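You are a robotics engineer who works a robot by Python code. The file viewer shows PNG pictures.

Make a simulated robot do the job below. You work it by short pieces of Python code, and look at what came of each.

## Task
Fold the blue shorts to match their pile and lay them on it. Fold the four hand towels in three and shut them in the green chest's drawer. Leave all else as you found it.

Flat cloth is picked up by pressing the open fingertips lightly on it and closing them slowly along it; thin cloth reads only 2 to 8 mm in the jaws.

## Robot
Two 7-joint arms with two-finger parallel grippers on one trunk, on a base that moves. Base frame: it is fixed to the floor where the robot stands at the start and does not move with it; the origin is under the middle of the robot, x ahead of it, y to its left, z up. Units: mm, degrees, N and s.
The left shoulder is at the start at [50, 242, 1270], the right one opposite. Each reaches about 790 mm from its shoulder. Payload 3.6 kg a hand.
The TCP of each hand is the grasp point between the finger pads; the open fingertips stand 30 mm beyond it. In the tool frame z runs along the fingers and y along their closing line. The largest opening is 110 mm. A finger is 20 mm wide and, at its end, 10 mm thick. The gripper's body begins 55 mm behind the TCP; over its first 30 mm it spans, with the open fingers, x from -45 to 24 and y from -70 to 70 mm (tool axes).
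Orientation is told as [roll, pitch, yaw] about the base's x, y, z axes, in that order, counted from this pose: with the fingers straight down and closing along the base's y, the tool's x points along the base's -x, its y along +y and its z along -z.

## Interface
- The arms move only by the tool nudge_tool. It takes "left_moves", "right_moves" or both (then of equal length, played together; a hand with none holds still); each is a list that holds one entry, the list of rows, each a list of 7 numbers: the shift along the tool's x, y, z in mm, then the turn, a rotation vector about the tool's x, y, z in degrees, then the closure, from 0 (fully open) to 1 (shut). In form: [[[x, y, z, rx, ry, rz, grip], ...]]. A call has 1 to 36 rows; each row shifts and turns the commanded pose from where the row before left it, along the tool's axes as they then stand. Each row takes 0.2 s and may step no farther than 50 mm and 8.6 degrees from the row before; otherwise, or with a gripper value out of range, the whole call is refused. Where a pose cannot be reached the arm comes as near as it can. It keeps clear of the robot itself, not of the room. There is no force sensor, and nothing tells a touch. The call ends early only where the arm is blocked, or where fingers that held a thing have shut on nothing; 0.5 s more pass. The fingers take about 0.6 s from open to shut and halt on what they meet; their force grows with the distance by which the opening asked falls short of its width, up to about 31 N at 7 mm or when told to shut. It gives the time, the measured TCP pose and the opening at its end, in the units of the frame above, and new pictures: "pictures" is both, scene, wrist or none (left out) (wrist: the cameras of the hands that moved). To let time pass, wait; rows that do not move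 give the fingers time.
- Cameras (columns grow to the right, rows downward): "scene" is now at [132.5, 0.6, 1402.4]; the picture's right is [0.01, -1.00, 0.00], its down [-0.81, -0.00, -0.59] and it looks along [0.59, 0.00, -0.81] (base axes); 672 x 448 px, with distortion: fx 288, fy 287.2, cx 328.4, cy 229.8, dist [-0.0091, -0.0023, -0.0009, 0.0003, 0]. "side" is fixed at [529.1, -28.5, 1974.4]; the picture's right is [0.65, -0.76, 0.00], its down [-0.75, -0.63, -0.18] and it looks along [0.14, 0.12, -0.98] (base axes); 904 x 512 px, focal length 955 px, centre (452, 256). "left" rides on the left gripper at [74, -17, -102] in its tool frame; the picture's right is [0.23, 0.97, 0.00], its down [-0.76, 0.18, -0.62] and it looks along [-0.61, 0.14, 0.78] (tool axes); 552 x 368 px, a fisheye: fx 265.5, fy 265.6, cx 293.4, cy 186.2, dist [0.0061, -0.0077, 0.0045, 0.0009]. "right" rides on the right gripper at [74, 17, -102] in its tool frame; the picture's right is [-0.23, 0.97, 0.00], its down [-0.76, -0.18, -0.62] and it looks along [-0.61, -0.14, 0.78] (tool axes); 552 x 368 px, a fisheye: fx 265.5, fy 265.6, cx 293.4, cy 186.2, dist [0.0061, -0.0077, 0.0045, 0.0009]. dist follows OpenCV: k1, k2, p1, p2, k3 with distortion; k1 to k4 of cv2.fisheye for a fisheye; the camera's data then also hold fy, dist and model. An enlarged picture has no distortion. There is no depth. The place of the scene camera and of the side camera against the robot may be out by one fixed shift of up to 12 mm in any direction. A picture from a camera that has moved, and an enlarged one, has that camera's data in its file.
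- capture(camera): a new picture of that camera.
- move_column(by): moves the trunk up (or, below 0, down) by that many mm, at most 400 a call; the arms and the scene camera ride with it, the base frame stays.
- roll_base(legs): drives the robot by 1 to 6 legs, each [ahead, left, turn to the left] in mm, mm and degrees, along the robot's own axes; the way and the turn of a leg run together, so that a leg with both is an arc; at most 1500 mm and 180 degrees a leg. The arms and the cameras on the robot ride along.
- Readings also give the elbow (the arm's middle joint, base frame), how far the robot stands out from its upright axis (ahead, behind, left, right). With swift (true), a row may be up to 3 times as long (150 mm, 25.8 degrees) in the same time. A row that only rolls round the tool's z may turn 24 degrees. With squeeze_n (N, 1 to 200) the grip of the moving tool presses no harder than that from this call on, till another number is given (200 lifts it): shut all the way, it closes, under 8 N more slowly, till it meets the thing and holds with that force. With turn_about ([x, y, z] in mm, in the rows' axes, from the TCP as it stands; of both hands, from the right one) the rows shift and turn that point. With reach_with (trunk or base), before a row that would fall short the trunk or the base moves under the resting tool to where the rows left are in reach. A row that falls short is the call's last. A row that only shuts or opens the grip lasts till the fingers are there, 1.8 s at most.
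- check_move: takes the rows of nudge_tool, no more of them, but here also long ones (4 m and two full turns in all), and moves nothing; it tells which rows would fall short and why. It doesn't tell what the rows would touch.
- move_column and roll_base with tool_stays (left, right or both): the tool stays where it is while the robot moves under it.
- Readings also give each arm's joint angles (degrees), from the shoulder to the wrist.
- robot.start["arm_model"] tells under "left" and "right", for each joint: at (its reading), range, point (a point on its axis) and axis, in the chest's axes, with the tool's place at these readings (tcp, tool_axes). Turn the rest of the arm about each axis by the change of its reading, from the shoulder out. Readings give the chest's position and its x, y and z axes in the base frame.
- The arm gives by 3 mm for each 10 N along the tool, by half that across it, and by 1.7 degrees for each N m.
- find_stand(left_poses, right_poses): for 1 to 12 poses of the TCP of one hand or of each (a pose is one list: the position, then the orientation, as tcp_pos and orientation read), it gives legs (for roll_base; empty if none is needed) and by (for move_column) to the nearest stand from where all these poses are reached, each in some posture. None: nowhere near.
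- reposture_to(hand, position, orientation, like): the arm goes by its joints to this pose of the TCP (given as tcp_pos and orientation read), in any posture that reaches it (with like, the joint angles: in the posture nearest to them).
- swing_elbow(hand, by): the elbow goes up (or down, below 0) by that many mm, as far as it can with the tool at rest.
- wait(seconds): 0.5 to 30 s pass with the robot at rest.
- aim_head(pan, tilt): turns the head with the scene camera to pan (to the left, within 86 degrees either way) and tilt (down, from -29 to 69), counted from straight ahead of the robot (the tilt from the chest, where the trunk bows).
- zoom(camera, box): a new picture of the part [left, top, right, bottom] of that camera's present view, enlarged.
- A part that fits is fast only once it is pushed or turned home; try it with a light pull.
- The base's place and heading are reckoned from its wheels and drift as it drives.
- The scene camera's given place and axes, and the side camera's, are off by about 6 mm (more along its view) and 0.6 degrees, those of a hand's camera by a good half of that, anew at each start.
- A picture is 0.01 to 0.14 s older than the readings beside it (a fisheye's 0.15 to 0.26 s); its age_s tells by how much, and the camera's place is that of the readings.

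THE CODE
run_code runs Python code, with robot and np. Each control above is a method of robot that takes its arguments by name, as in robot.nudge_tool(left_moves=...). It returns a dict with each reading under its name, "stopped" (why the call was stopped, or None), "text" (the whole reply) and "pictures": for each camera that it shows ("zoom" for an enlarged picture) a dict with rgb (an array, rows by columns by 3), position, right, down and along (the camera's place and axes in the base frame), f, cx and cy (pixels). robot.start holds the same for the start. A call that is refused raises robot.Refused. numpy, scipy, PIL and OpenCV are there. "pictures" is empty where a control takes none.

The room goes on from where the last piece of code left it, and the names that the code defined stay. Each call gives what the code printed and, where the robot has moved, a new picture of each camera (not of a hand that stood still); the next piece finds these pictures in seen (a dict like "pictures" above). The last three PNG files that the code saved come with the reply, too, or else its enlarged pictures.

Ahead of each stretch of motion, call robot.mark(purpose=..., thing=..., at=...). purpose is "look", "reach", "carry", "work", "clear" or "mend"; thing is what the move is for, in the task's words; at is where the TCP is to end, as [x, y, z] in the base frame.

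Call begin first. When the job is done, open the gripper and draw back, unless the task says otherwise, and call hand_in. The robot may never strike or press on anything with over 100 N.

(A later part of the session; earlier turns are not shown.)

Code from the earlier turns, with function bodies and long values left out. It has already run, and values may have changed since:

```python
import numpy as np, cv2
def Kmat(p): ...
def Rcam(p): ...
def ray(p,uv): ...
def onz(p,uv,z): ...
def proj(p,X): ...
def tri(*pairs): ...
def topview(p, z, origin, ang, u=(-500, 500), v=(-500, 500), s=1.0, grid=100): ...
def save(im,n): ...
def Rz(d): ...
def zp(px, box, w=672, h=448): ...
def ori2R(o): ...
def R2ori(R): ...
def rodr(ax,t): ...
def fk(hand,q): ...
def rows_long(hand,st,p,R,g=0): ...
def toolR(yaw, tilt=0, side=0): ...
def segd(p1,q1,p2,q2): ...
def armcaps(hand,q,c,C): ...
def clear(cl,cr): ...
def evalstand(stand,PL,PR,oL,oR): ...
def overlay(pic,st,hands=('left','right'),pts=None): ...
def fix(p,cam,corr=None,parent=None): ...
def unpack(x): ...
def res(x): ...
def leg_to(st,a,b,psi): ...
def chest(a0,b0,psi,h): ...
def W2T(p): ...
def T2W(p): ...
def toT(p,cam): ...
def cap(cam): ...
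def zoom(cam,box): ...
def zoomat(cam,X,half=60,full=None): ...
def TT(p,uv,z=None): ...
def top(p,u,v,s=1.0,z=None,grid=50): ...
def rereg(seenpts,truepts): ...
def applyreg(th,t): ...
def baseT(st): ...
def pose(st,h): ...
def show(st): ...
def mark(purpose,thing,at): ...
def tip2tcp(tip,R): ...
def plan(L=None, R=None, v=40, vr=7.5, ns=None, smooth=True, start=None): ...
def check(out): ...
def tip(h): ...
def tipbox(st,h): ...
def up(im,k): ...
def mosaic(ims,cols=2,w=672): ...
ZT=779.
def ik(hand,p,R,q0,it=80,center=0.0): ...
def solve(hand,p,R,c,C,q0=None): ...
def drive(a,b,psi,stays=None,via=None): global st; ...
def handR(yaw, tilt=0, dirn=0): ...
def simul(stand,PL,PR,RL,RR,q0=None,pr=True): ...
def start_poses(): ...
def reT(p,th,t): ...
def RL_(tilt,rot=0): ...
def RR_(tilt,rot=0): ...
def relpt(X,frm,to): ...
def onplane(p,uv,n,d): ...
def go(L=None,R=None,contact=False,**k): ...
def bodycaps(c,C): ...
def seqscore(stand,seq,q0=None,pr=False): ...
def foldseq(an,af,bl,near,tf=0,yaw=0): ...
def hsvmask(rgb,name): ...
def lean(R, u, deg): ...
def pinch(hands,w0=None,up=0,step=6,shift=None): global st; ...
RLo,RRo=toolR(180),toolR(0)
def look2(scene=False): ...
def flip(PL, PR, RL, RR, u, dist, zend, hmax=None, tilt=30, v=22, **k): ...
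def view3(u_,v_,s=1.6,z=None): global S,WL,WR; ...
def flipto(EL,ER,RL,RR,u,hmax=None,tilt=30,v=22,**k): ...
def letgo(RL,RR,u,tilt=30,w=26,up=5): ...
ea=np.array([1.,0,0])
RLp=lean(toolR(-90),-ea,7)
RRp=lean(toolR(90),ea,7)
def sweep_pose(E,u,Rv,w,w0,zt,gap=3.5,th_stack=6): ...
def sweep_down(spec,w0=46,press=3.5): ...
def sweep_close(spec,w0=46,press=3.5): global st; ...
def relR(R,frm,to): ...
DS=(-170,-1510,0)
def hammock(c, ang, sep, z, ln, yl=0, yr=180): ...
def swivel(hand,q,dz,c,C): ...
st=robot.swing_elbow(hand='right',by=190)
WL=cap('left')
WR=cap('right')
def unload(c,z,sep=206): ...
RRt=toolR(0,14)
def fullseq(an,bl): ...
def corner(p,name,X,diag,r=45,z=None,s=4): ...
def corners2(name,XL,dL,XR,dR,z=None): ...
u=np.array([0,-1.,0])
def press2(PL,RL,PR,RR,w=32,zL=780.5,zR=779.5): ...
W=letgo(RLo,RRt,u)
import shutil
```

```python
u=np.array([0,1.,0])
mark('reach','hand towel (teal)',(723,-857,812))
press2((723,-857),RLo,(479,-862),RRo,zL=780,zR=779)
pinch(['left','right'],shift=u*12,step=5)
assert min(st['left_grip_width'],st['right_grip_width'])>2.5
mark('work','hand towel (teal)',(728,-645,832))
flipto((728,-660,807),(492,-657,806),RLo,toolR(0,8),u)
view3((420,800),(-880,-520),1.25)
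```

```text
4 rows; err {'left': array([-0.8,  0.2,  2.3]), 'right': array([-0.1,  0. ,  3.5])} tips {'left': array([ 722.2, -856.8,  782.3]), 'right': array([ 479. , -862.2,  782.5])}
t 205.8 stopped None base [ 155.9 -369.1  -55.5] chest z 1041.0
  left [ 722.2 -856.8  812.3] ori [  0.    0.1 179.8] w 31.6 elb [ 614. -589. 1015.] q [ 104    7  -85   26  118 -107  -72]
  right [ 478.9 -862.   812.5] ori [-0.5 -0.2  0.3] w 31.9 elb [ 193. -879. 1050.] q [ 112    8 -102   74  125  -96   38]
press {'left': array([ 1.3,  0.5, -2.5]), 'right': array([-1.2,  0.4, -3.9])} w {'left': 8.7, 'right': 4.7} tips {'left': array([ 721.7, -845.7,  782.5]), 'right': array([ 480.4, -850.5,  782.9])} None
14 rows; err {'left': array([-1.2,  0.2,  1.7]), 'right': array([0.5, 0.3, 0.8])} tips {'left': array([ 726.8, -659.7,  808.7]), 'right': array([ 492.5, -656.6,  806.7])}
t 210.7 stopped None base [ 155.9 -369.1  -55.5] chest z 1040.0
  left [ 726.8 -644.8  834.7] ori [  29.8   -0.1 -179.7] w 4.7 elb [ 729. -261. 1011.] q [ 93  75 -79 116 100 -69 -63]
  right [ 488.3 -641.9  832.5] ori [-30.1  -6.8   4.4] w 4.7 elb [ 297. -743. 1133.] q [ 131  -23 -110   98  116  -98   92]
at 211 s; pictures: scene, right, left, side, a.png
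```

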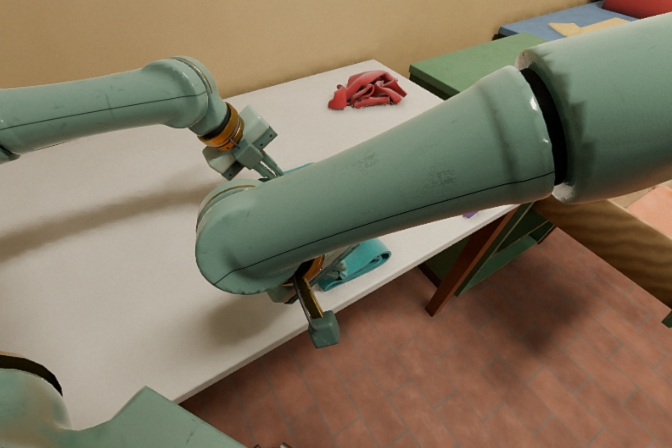

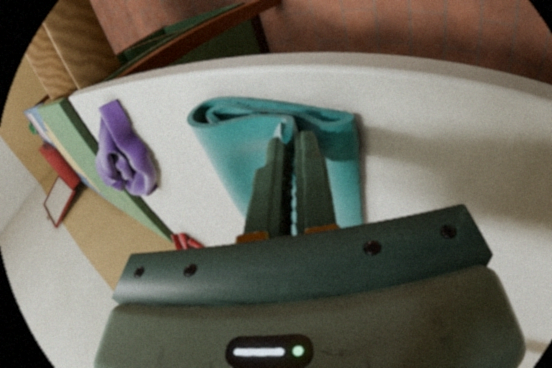

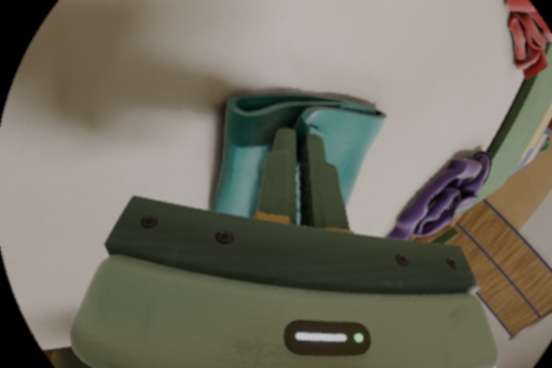

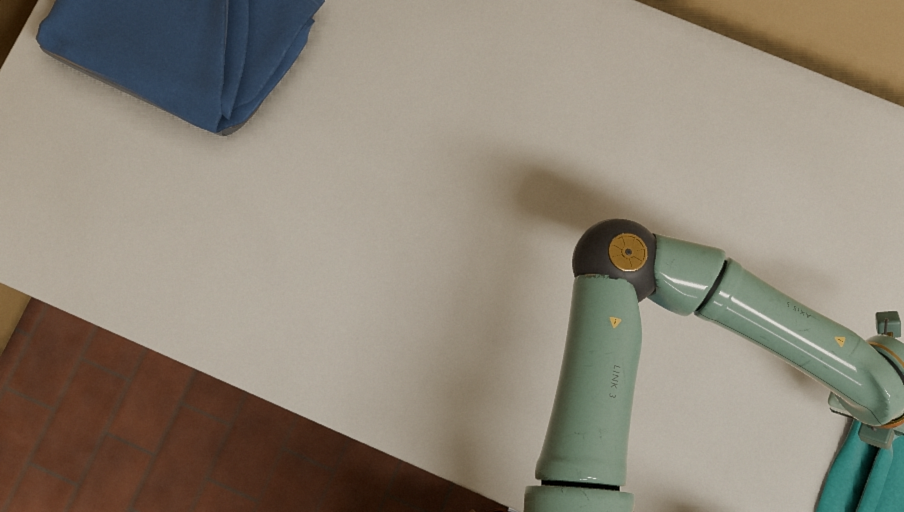

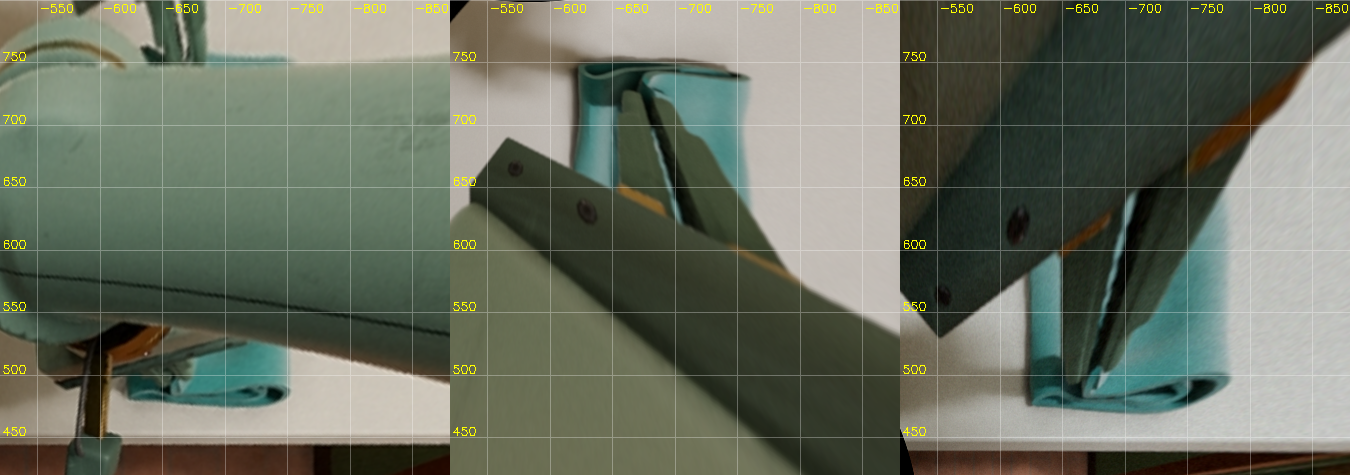

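```python
W=letgo(RLo,toolR(0,10),u,up=8)
mark('clear','hand towel (teal)',(730,-686,860))
go(L=W['left']+[((732,-642,850),lean(toolR(-150),-u,8),40),((730,-686,830),RLp,46)],R=W['right']+[((490,-645,850),lean(toolR(30,6,0),-u,8),40),((494,-686,830),RRp,46)],v=[6,13,28,22],ns=[2,0,0,0])
view3((420,800),(-880,-520),1.25,ZT+12)
save(mosaic([top(WL,(670,790),(-770,-600),3.5,ZT+6,10),top(WR,(440,560),(-770,-600),3.5,ZT+6,10)],w=595),'b.png')
```

```text
19 rows; err {'left': array([ 0.7, -0.1, -1.3]), 'right': array([-0.3, -0.5, -0.1])} tips {'left': array([ 730.7, -686.1,  828.7]), 'right': array([ 493.6, -686.6,  829.9])}
t 215.2 stopped None base [ 155.9 -369.1  -55.5] chest z 1041.1
  left [ 734.3 -686.1  858.5] ori [ -6.9   0.  -90. ] w 45.6 elb [ 734. -397. 1053.] q [ 113   50  -96   86  135 -107   35]
  right [ 490.1 -686.5  859.7] ori [-6.7  0.  89.7] w 46.5 elb [ 233. -848. 1003.] q [ 101   -1  -81   96  118 -116  -11]
at 215 s; pictures: scene, right, left, side, a.png, b.png
```

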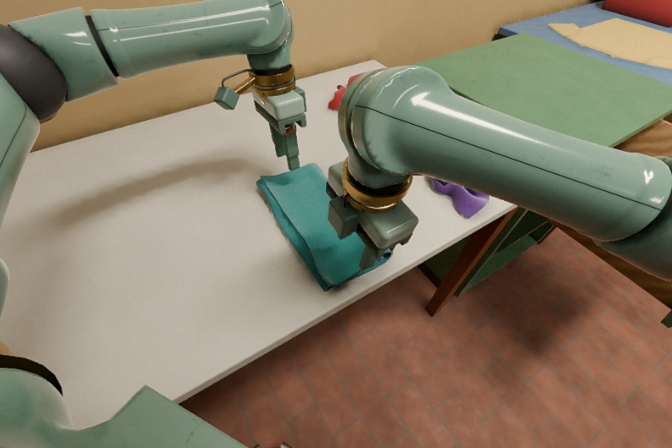

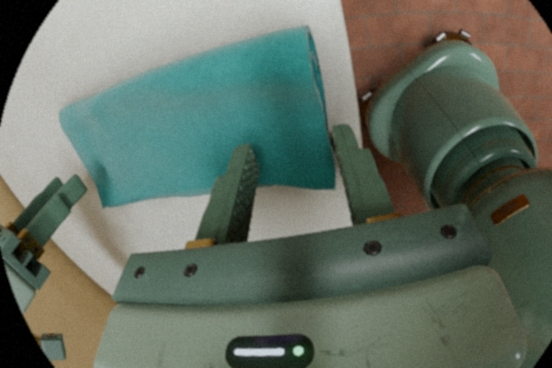

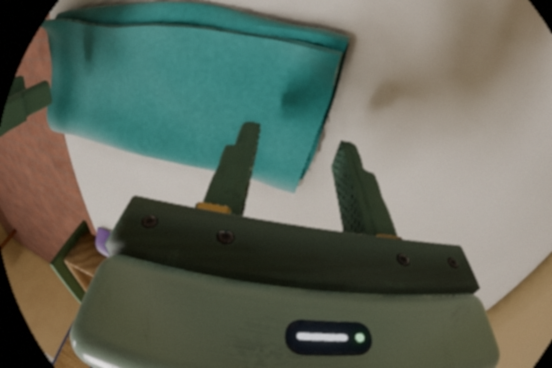

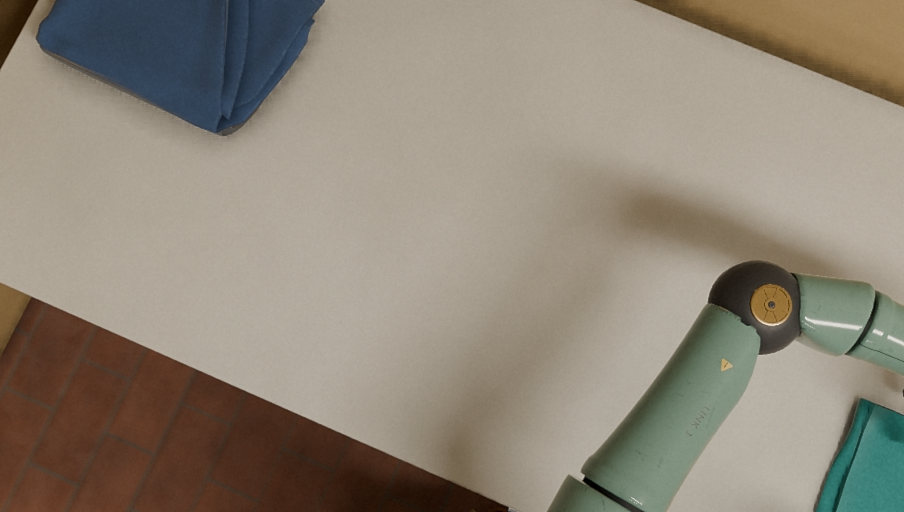

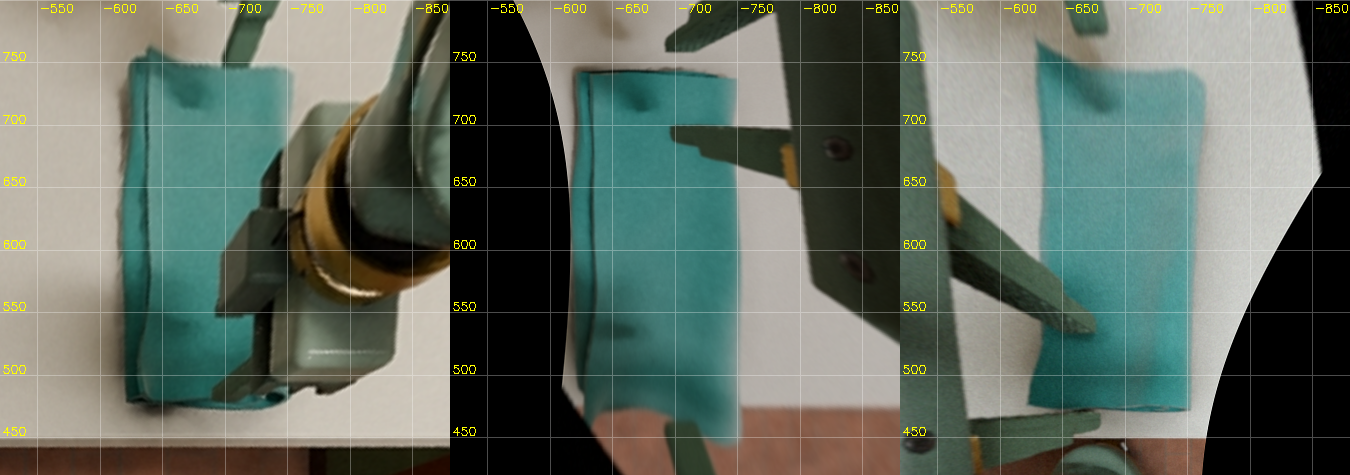

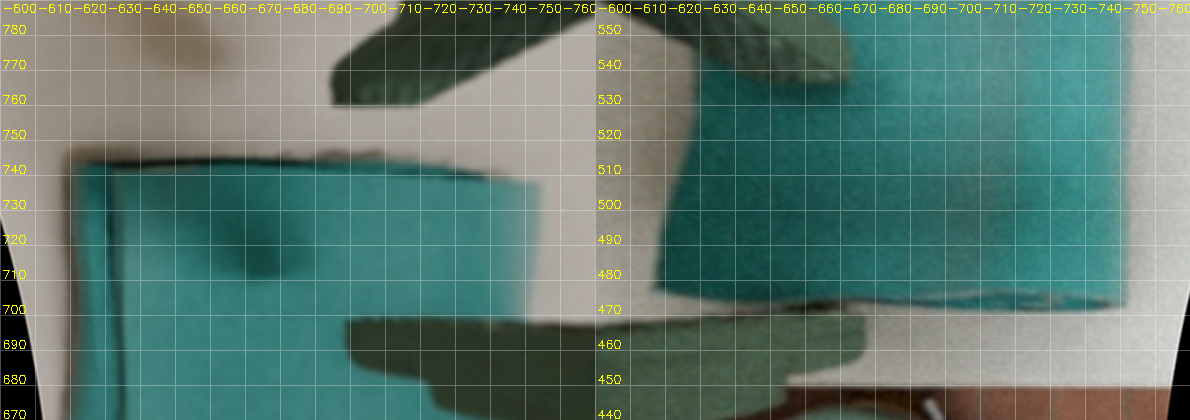

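```python
spec={'left':((745,-688),-ea,toolR(-90),781.5),'right':((472,-688),ea,toolR(90),780.5)}
mark('reach','hand towel (teal)',(726,-688,813))
sweep_down(spec)
sweep_close(spec)
look2(True)
```

```text
5 rows; err {'left': array([-1. , -0. ,  4.3]), 'right': array([-0.2,  0.2,  3.8])} tips {'left': array([ 724.3, -688.2,  785.6]), 'right': array([ 491.8, -687.8,  784.1])}
t 216.6 stopped None base [ 156.  -369.2  -55.5] chest z 1041.2
  left [ 727.7 -688.   815.4] ori [ -6.5  -0.3 -90. ] w 45.6 elb [ 733. -399. 1035.] q [ 109   49  -97   87  128 -100   33]
  right [ 488.1 -687.8  813.9] ori [-7.1  0.  90.1] w 46.5 elb [ 226. -847.  968.] q [  95    0  -83   96  110 -113  -14]
8 rows; err {'left': array([-1. , -0.3,  5.2]), 'right': array([-0.8,  0.8,  5.1])} tips {'left': array([ 707.4, -688.2,  786.2]), 'right': array([ 507.6, -687.2,  785. ])}
t 218.4 stopped None base [ 156.  -369.2  -55.5] chest z 1041.0
  left [ 714.1 -688.3  815.4] ori [-12.9   0.2 -89.9] w 13.0 elb [ 733. -402. 1031.] q [ 108   49  -96   85  135 -101   31]
  right [ 501.1 -687.2  814.3] ori [-12.6  -0.1  90.1] w 11.8 elb [ 222. -847.  956.] q [  92    1  -81   98  103 -110  -16]
at 219 s; pictures: scene, right, left, side, a.png
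```

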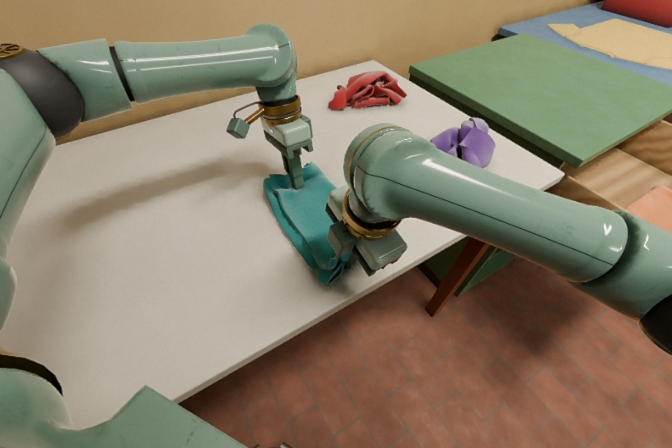

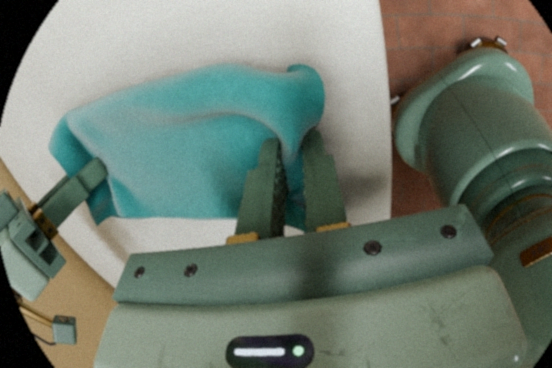

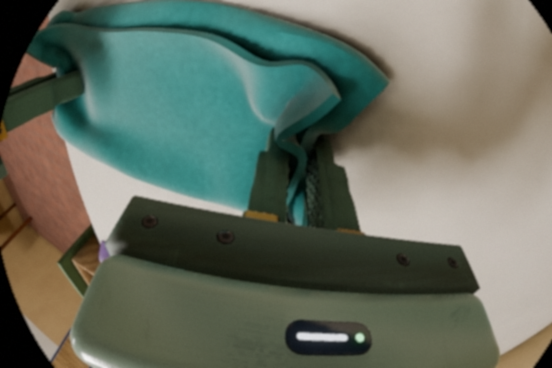

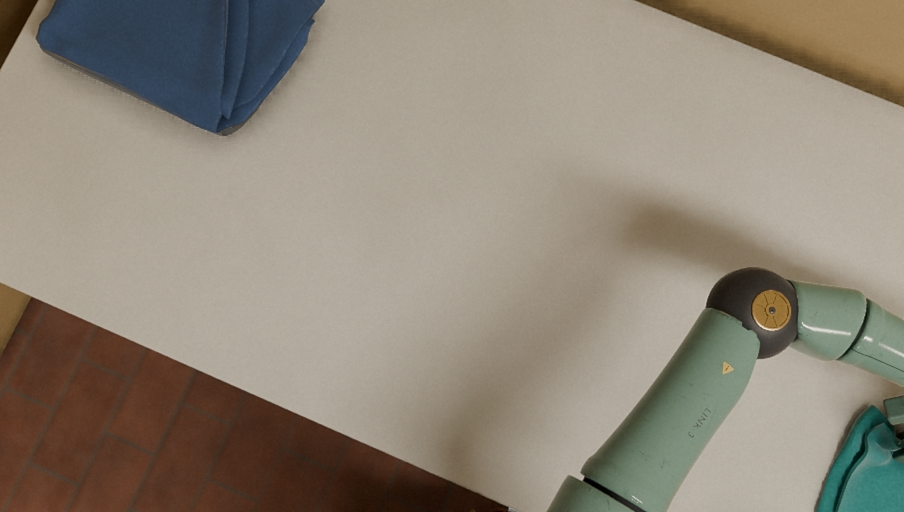

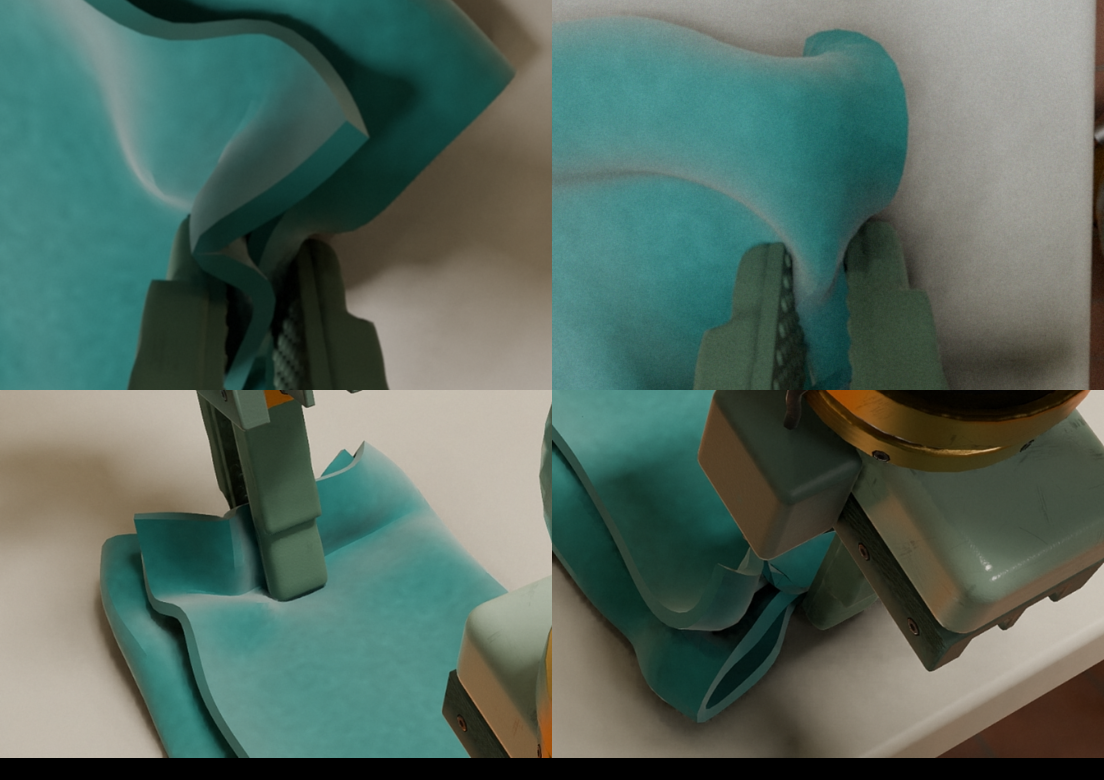

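```python
B=tuple(float(x) for x in baseT(st));sep=203
cc=relpt((290,-1510,0),DS,B)
c0=(tip('left')+tip('right'))/2
H=[hammock(c0,0,sep,825,20),hammock((c0+cc)/2,17,sep+2,870,28),hammock(cc,90+B[2],sep+2,890,30)]
mark('carry','hand towel (teal)',H[-1][0][0])
go(L=[l for l,r in H],R=[r for l,r in H],v=[15,28,28])
PUR=[zoom('scene',[385,105,555,225])];RED=[zoom('scene',[315,50,425,123])]
save(mosaic([PUR[0]['rgb'],RED[0]['rgb']]),'a.png')
```

```text
12 rows; err {'left': array([-1. , -0.5,  1.3]), 'right': array([1.1, 0.8, 2.1])} tips {'left': array([ 499.7, -690.8,  891.3]), 'right': array([ 332.7, -805.6,  892. ])}
t 221.9 stopped None base [ 156.  -369.2  -55.5] chest z 1040.9
  left [ 512.1 -682.4  917.3] ori [-30.    0.3 -55.5] w 10.2 elb [ 734. -378. 1081.] q [121  53 -96 123 131 -72  87]
  right [ 320.5 -814.1  918.1] ori [-29.7  -0.2 124.4] w 11.2 elb [ -12. -912.  954.] q [  83   45  -51  124  130 -108  -71]
at 222 s; pictures: scene, right, left, side, a.png
```

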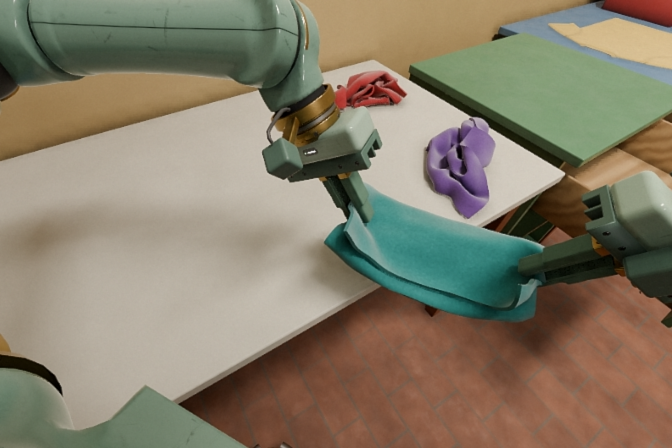

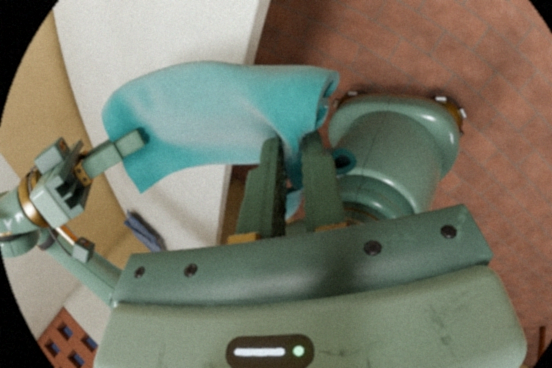

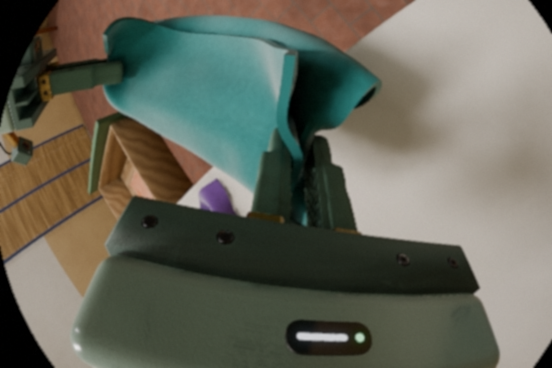

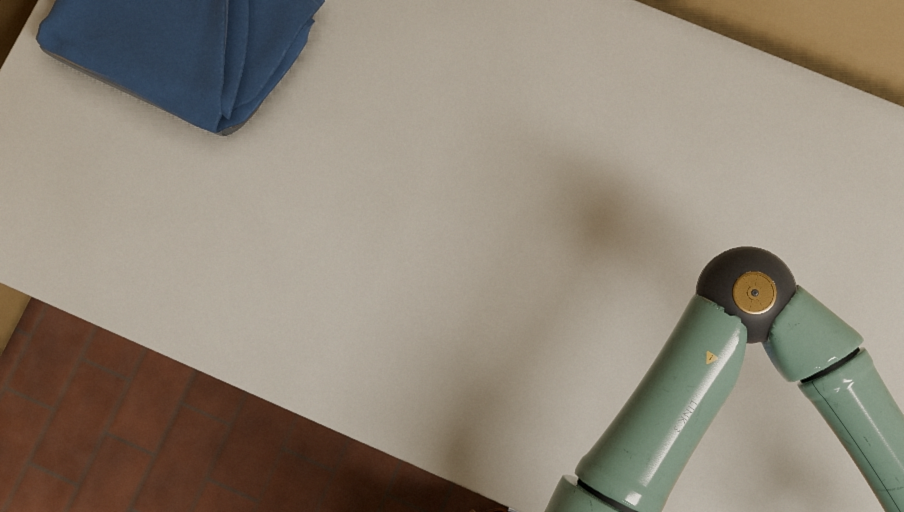

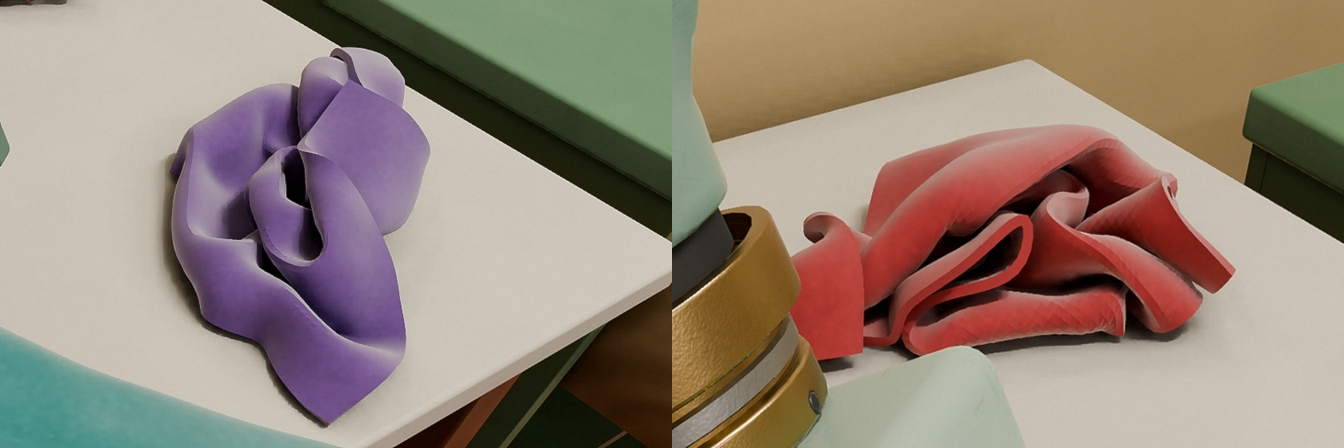

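```python
mark('carry','hand towel (teal)',(290,-1510,915))
st=robot.swing_elbow(hand='right',by=115)
robot.aim_head(pan=0,tilt=60)
drive(-175,-1530,0.5)
def regdrawer():
    S=cap('scene');Zh=zoom('scene',[150,290,570,448]);save(Zh['rgb'],'a.png');return S,Zh
S,Zh=regdrawer()
```

```text
t 231.1 stopped None base [ -151.4 -1505.      1.7] chest z 1040.5
  left [  303.8 -1376.1   916.9] ori [-30.    0.3   1.3] w 9.9 elb [  170. -1025.  1081.] q [122  53 -96 123 131 -72  87]
  right [  309.1 -1609.    917.3] ori [ -29.8   -0.2 -178.8] w 6.2 elb [  196. -1969.  1070.] q [118  53 -92 124 130 -75 -90]
at 231 s; pictures: scene, right, left, side, a.png
```

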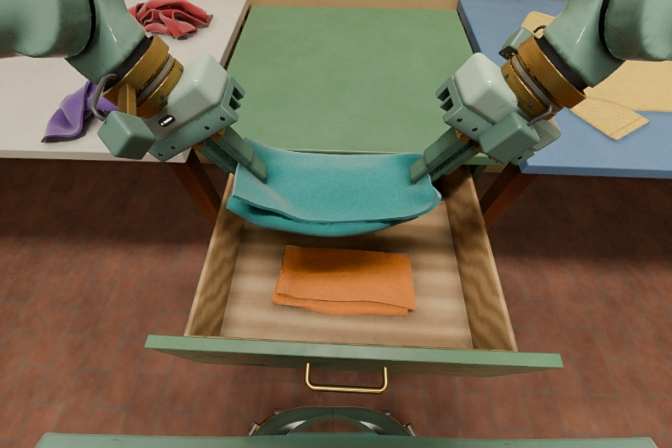

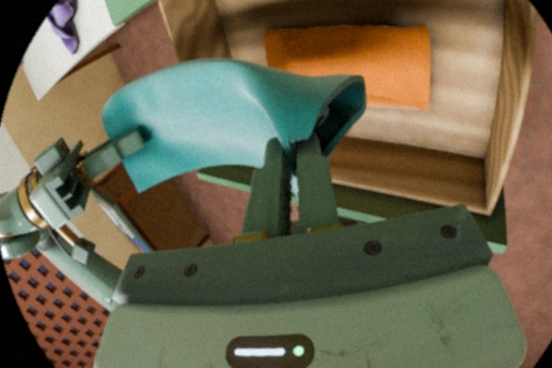

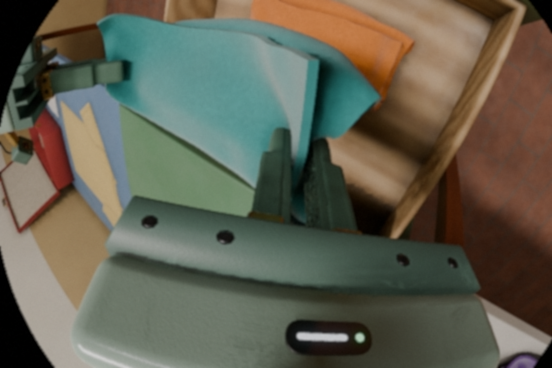

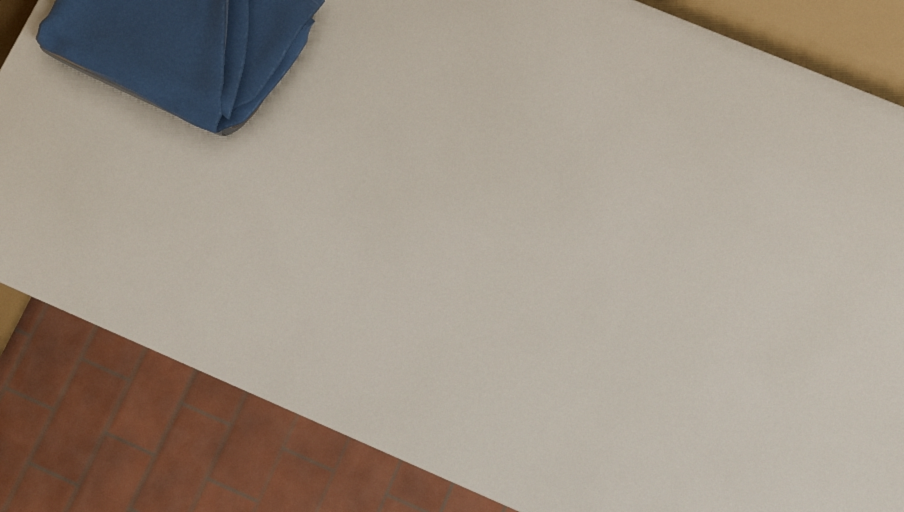

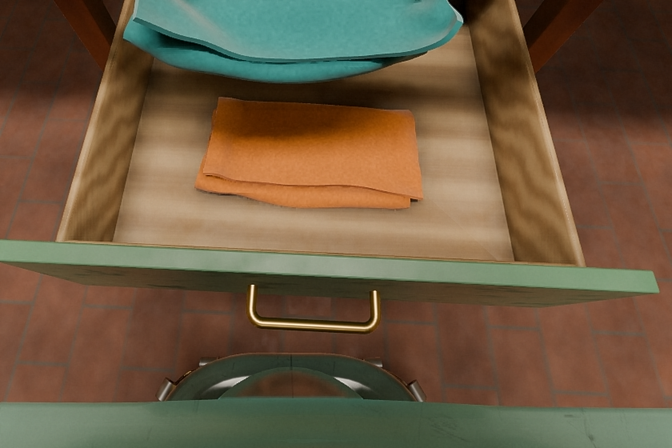

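```python
def regD(S,hl,hr,cl,cr):
    hh=TT(S,[hl,hr],670.5);cc_=TT(S,[cl,cr],768);print(hh,cc_)
    th=-np.degrees(np.arctan2(cc_[0,0]-cc_[1,0],cc_[0,1]-cc_[1,1]));th=-th
    m=hh.mean(0)[:2];applyreg(th,np.r_[np.array([91,-1509.5])-Rz(th)[:2,:2]@m,0]);print('th',th)
regD(S,(309,385),(384,388),(145,347),(562,366))
S=cap('scene');print(TT(S,[(145,347),(562,366)],768));show(st)
save(top(S,(100,470),(-1790,-1230),1.8,625),'a.png')
save(mosaic([zoom('right',[90,20,400,240])['rgb'],zoom('scene',[330,120,480,250])['rgb']],w=552),'b.png')
```

```text
[[   80.8 -1460.3   670.5]
 [   80.9 -1574.7   670.5]] [[  113.8 -1248.4   768. ]
 [  110.3 -1786.6   768. ]]
th 0.375397541120541
[[  122.3 -1240.4   768. ]
 [  122.2 -1778.6   768. ]]
t 231.1 stopped None base [ -141.3 -1498.5     2. ] chest z 1040.5
  left [  313.  -1366.6   916.9] ori [-30.    0.3   1.6] w 9.9 elb [  177. -1016.  1081.] q [122  53 -96 123 131 -72  87]
  right [  319.8 -1599.5   917.3] ori [ -29.8   -0.2 -178.5] w 6.2 elb [  209. -1961.  1070.] q [118  53 -92 124 130 -75 -90]
at 231 s; pictures: a.png, b.png
```

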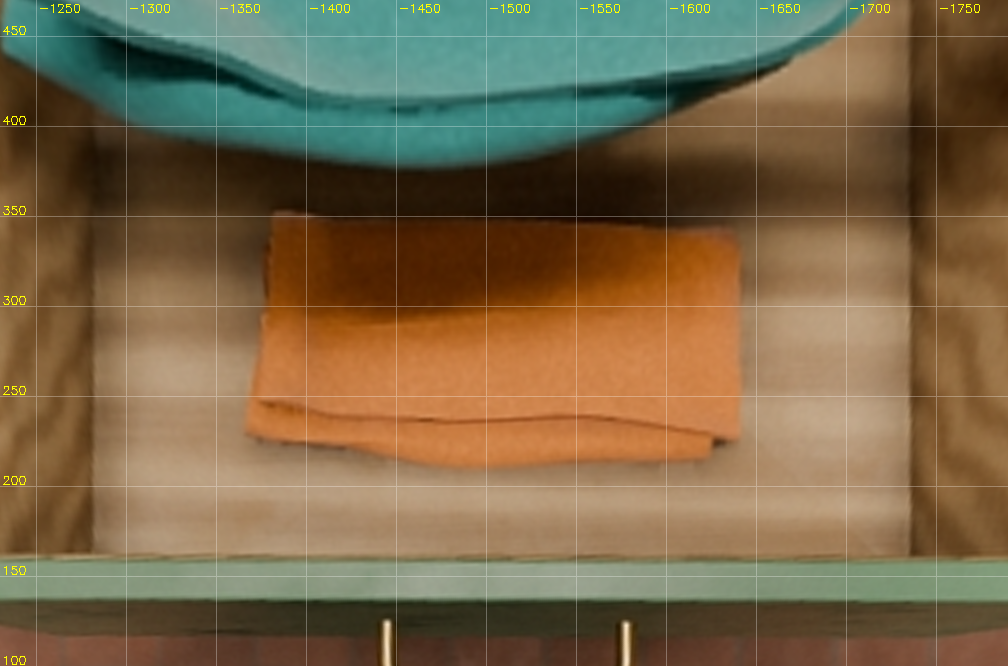

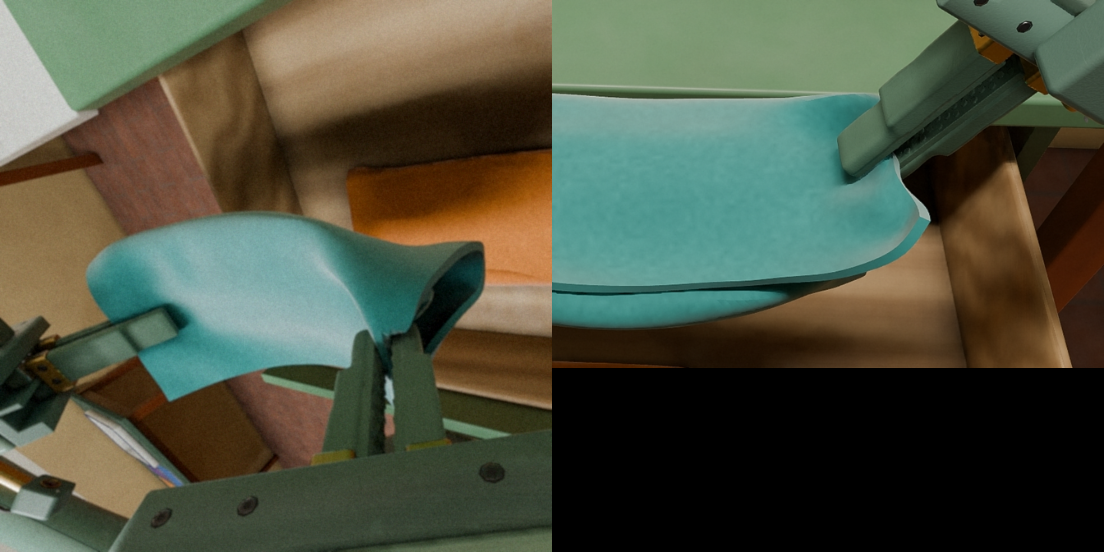

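```python
CS=(286,-1507)
H=[hammock(CS,90,s_,z,ln) for s_,z,ln in ((205,810,18),(205,710,10),(206,645,8),(208,624,8))]
mark('carry','hand towel (teal)',(286,-1400,654))
go(L=[l for l,r in H],R=[r for l,r in H],v=[28,32,20,8],contact=True)
look2()
```

```text
15 rows; err {'left': array([-0.5, -0.3,  3.4]), 'right': array([-1.6, -0.1,  4.3])} tips {'left': array([  285.5, -1403.3,   627.4]), 'right': array([  284.5, -1610.8,   628.3])}
t 234.4 stopped None base [ -141.4 -1498.5     2. ] chest z 1041.3
  left [  285.5 -1399.1   657.1] ori [-8.1 -0.1  0.2] w 9.9 elb [  251. -1115.   973.] q [  98   29 -116  113   87  -68  107]
  right [  284.4 -1615.3   658. ] ori [  -8.6    0.2 -179.8] w 6.5 elb [  245. -1907.   959.] q [  93   40 -111  118   84  -72  -74]
at 234 s; pictures: scene, right, left, side, a.png
```

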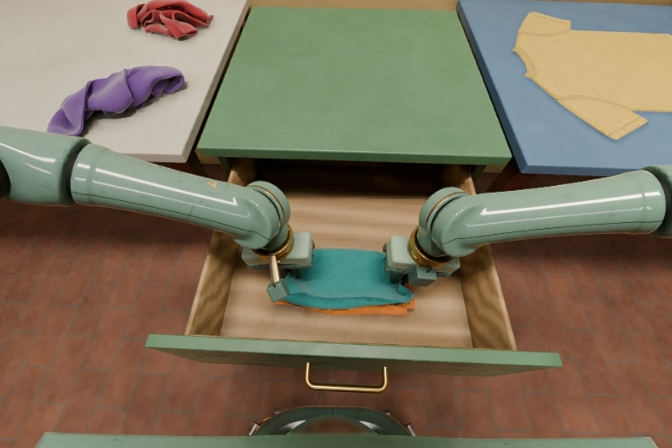

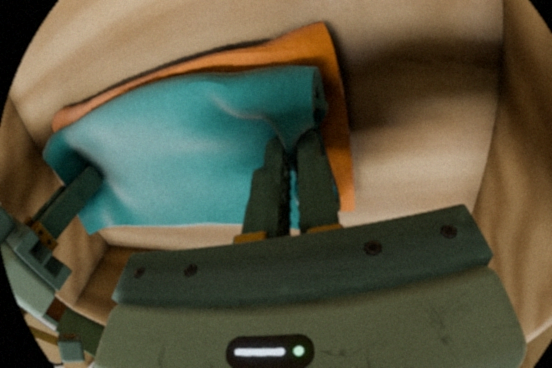

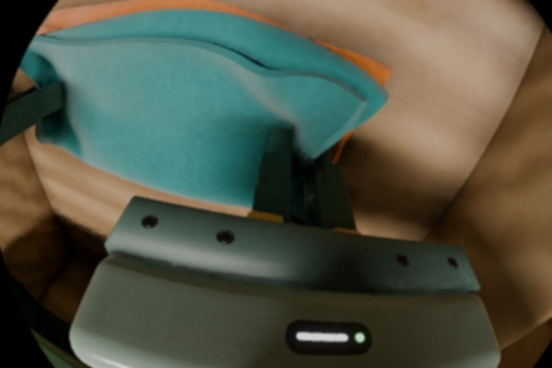

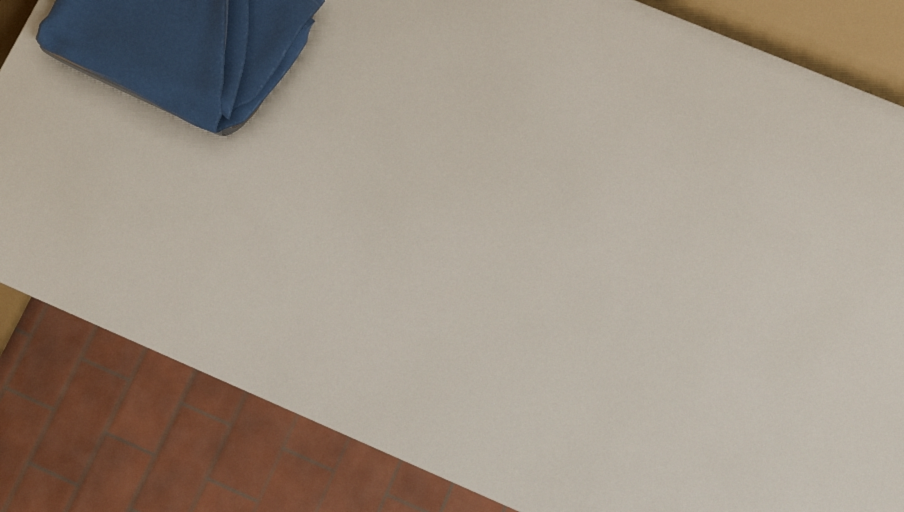

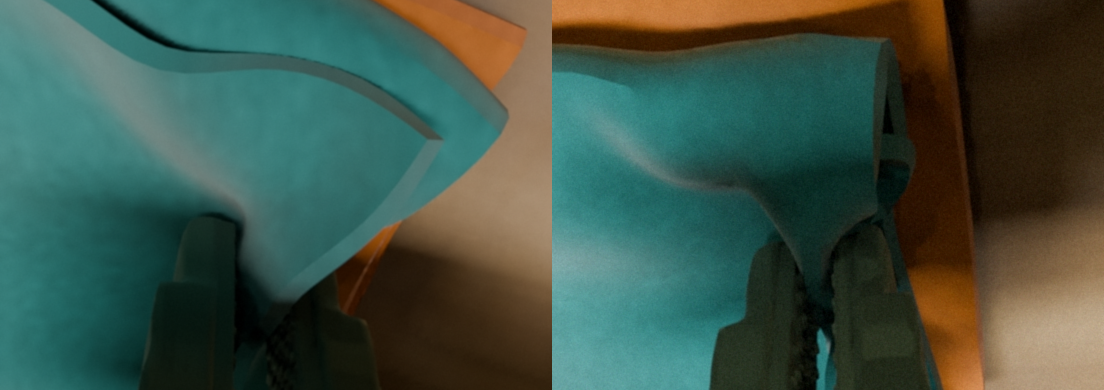

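```python
Lw,Rw=unload(CS,629,208)
mark('clear','hand towel (teal)',(350,-1260,915))
go(L=Lw+[((350,-1260,885),toolR(-30),46)],R=Rw+[((320,-1760,885),toolR(120),40)],v=[12,6,10,25,40,40])
Zq=zoom('scene',[250,215,440,342]);save(mosaic([Zq['rgb'],zoom('right',[200,90,360,250])['rgb'],zoom('left',[50,0,260,160])['rgb']],cols=3,w=460),'a.png')
save(top(Zq,(180,400),(-1680,-1330),3,635),'b.png')
```

```text
21 rows; err {'left': array([ 0.5, -0.5, -0. ]), 'right': array([0.5, 2.1, 1.5])} tips {'left': array([  350.3, -1260.5,   885. ]), 'right': array([  320.3, -1758.3,   886.5])}
t 239.1 stopped None base [ -141.3 -1498.5     2. ] chest z 1040.5
  left [  350.5 -1260.5   915. ] ori [ -0.1   0.4 -30.2] w 45.6 elb [  180. -1028.  1115.] q [ 131   49 -105  113  138 -105   62]
  right [  320.5 -1757.9   916.5] ori [  0.6   0.5 119.8] w 40.0 elb [  151. -1990.  1128.] q [ 144   60 -118  124  138 -102  -28]
at 239 s; pictures: scene, right, left, side, a.png, b.png
```

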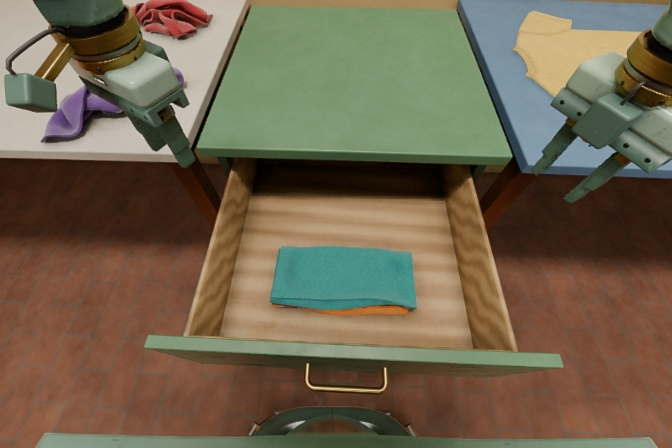

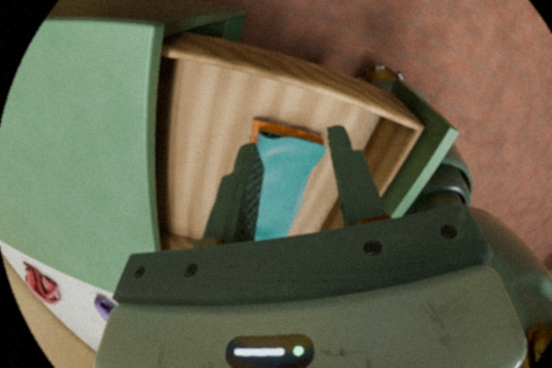

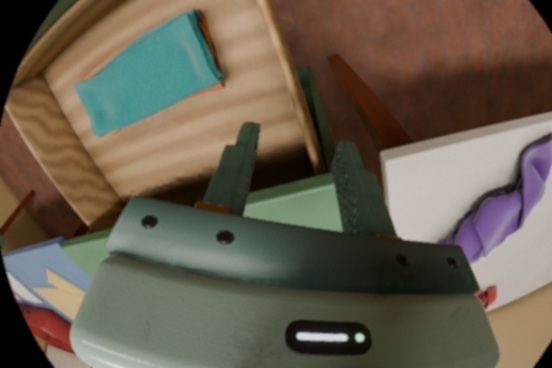

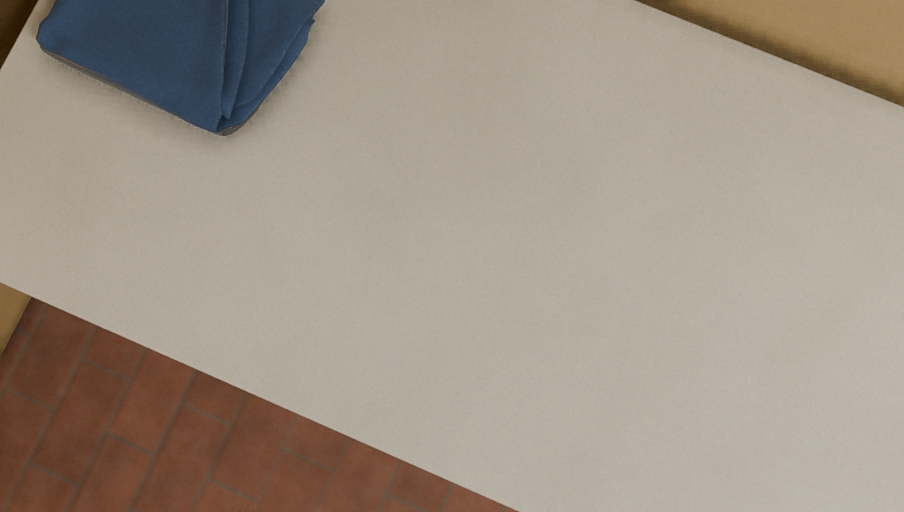

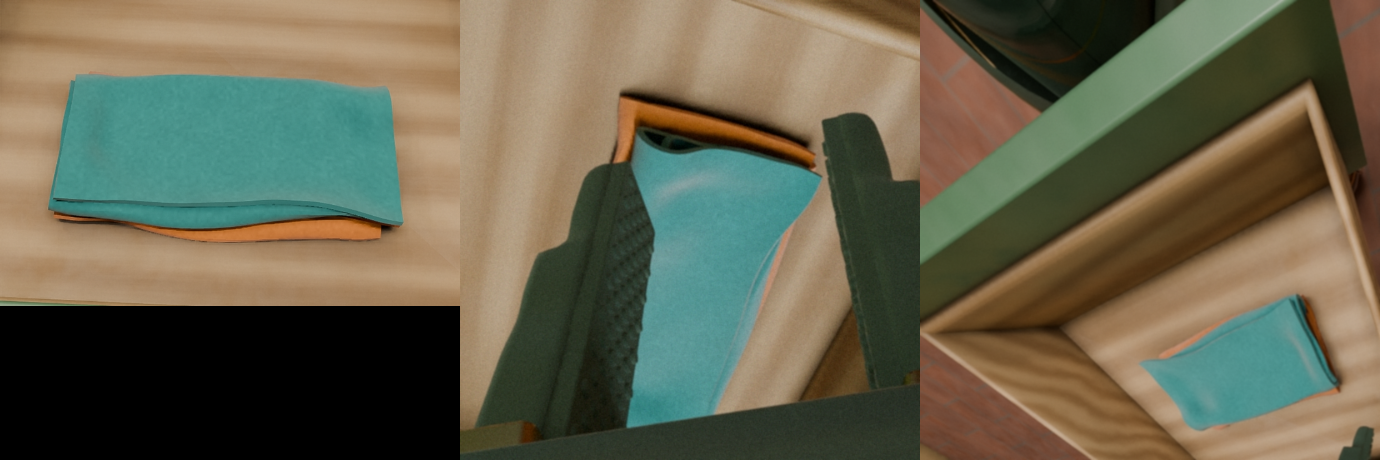

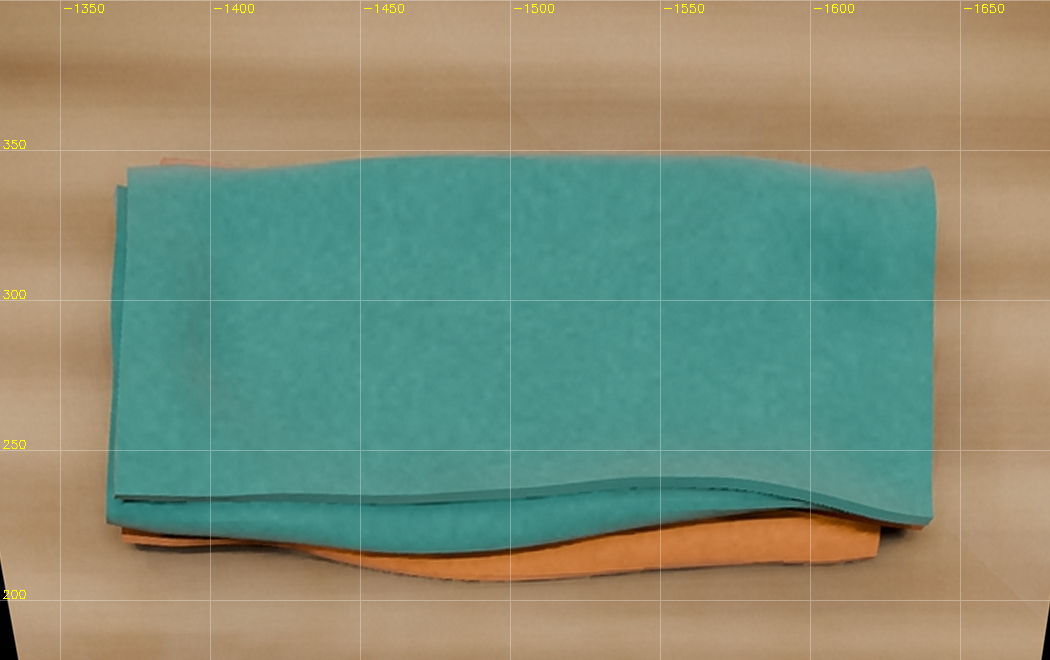

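```python
mark('reach','hand towel (purple)',(490,-935,850))
robot.aim_head(pan=-8,tilt=52)
drive(120,-800,-12)
```

```text
t 244.3 stopped None base [ 125.8 -790.   -12.2] chest z 1040.6
  left [ 663.7 -682.8  915.9] ori [  0.1   0.3 -44.1] w 45.6 elb [ 554. -415. 1115.] q [ 131   49 -105  113  138 -105   63]
  right [  513.5 -1157.3   916.5] ori [  0.6   0.4 105.8] w 40.0 elb [  295. -1342.  1128.] q [ 144   60 -118  124  138 -102  -28]
at 244 s; pictures: scene, right, left, side
```

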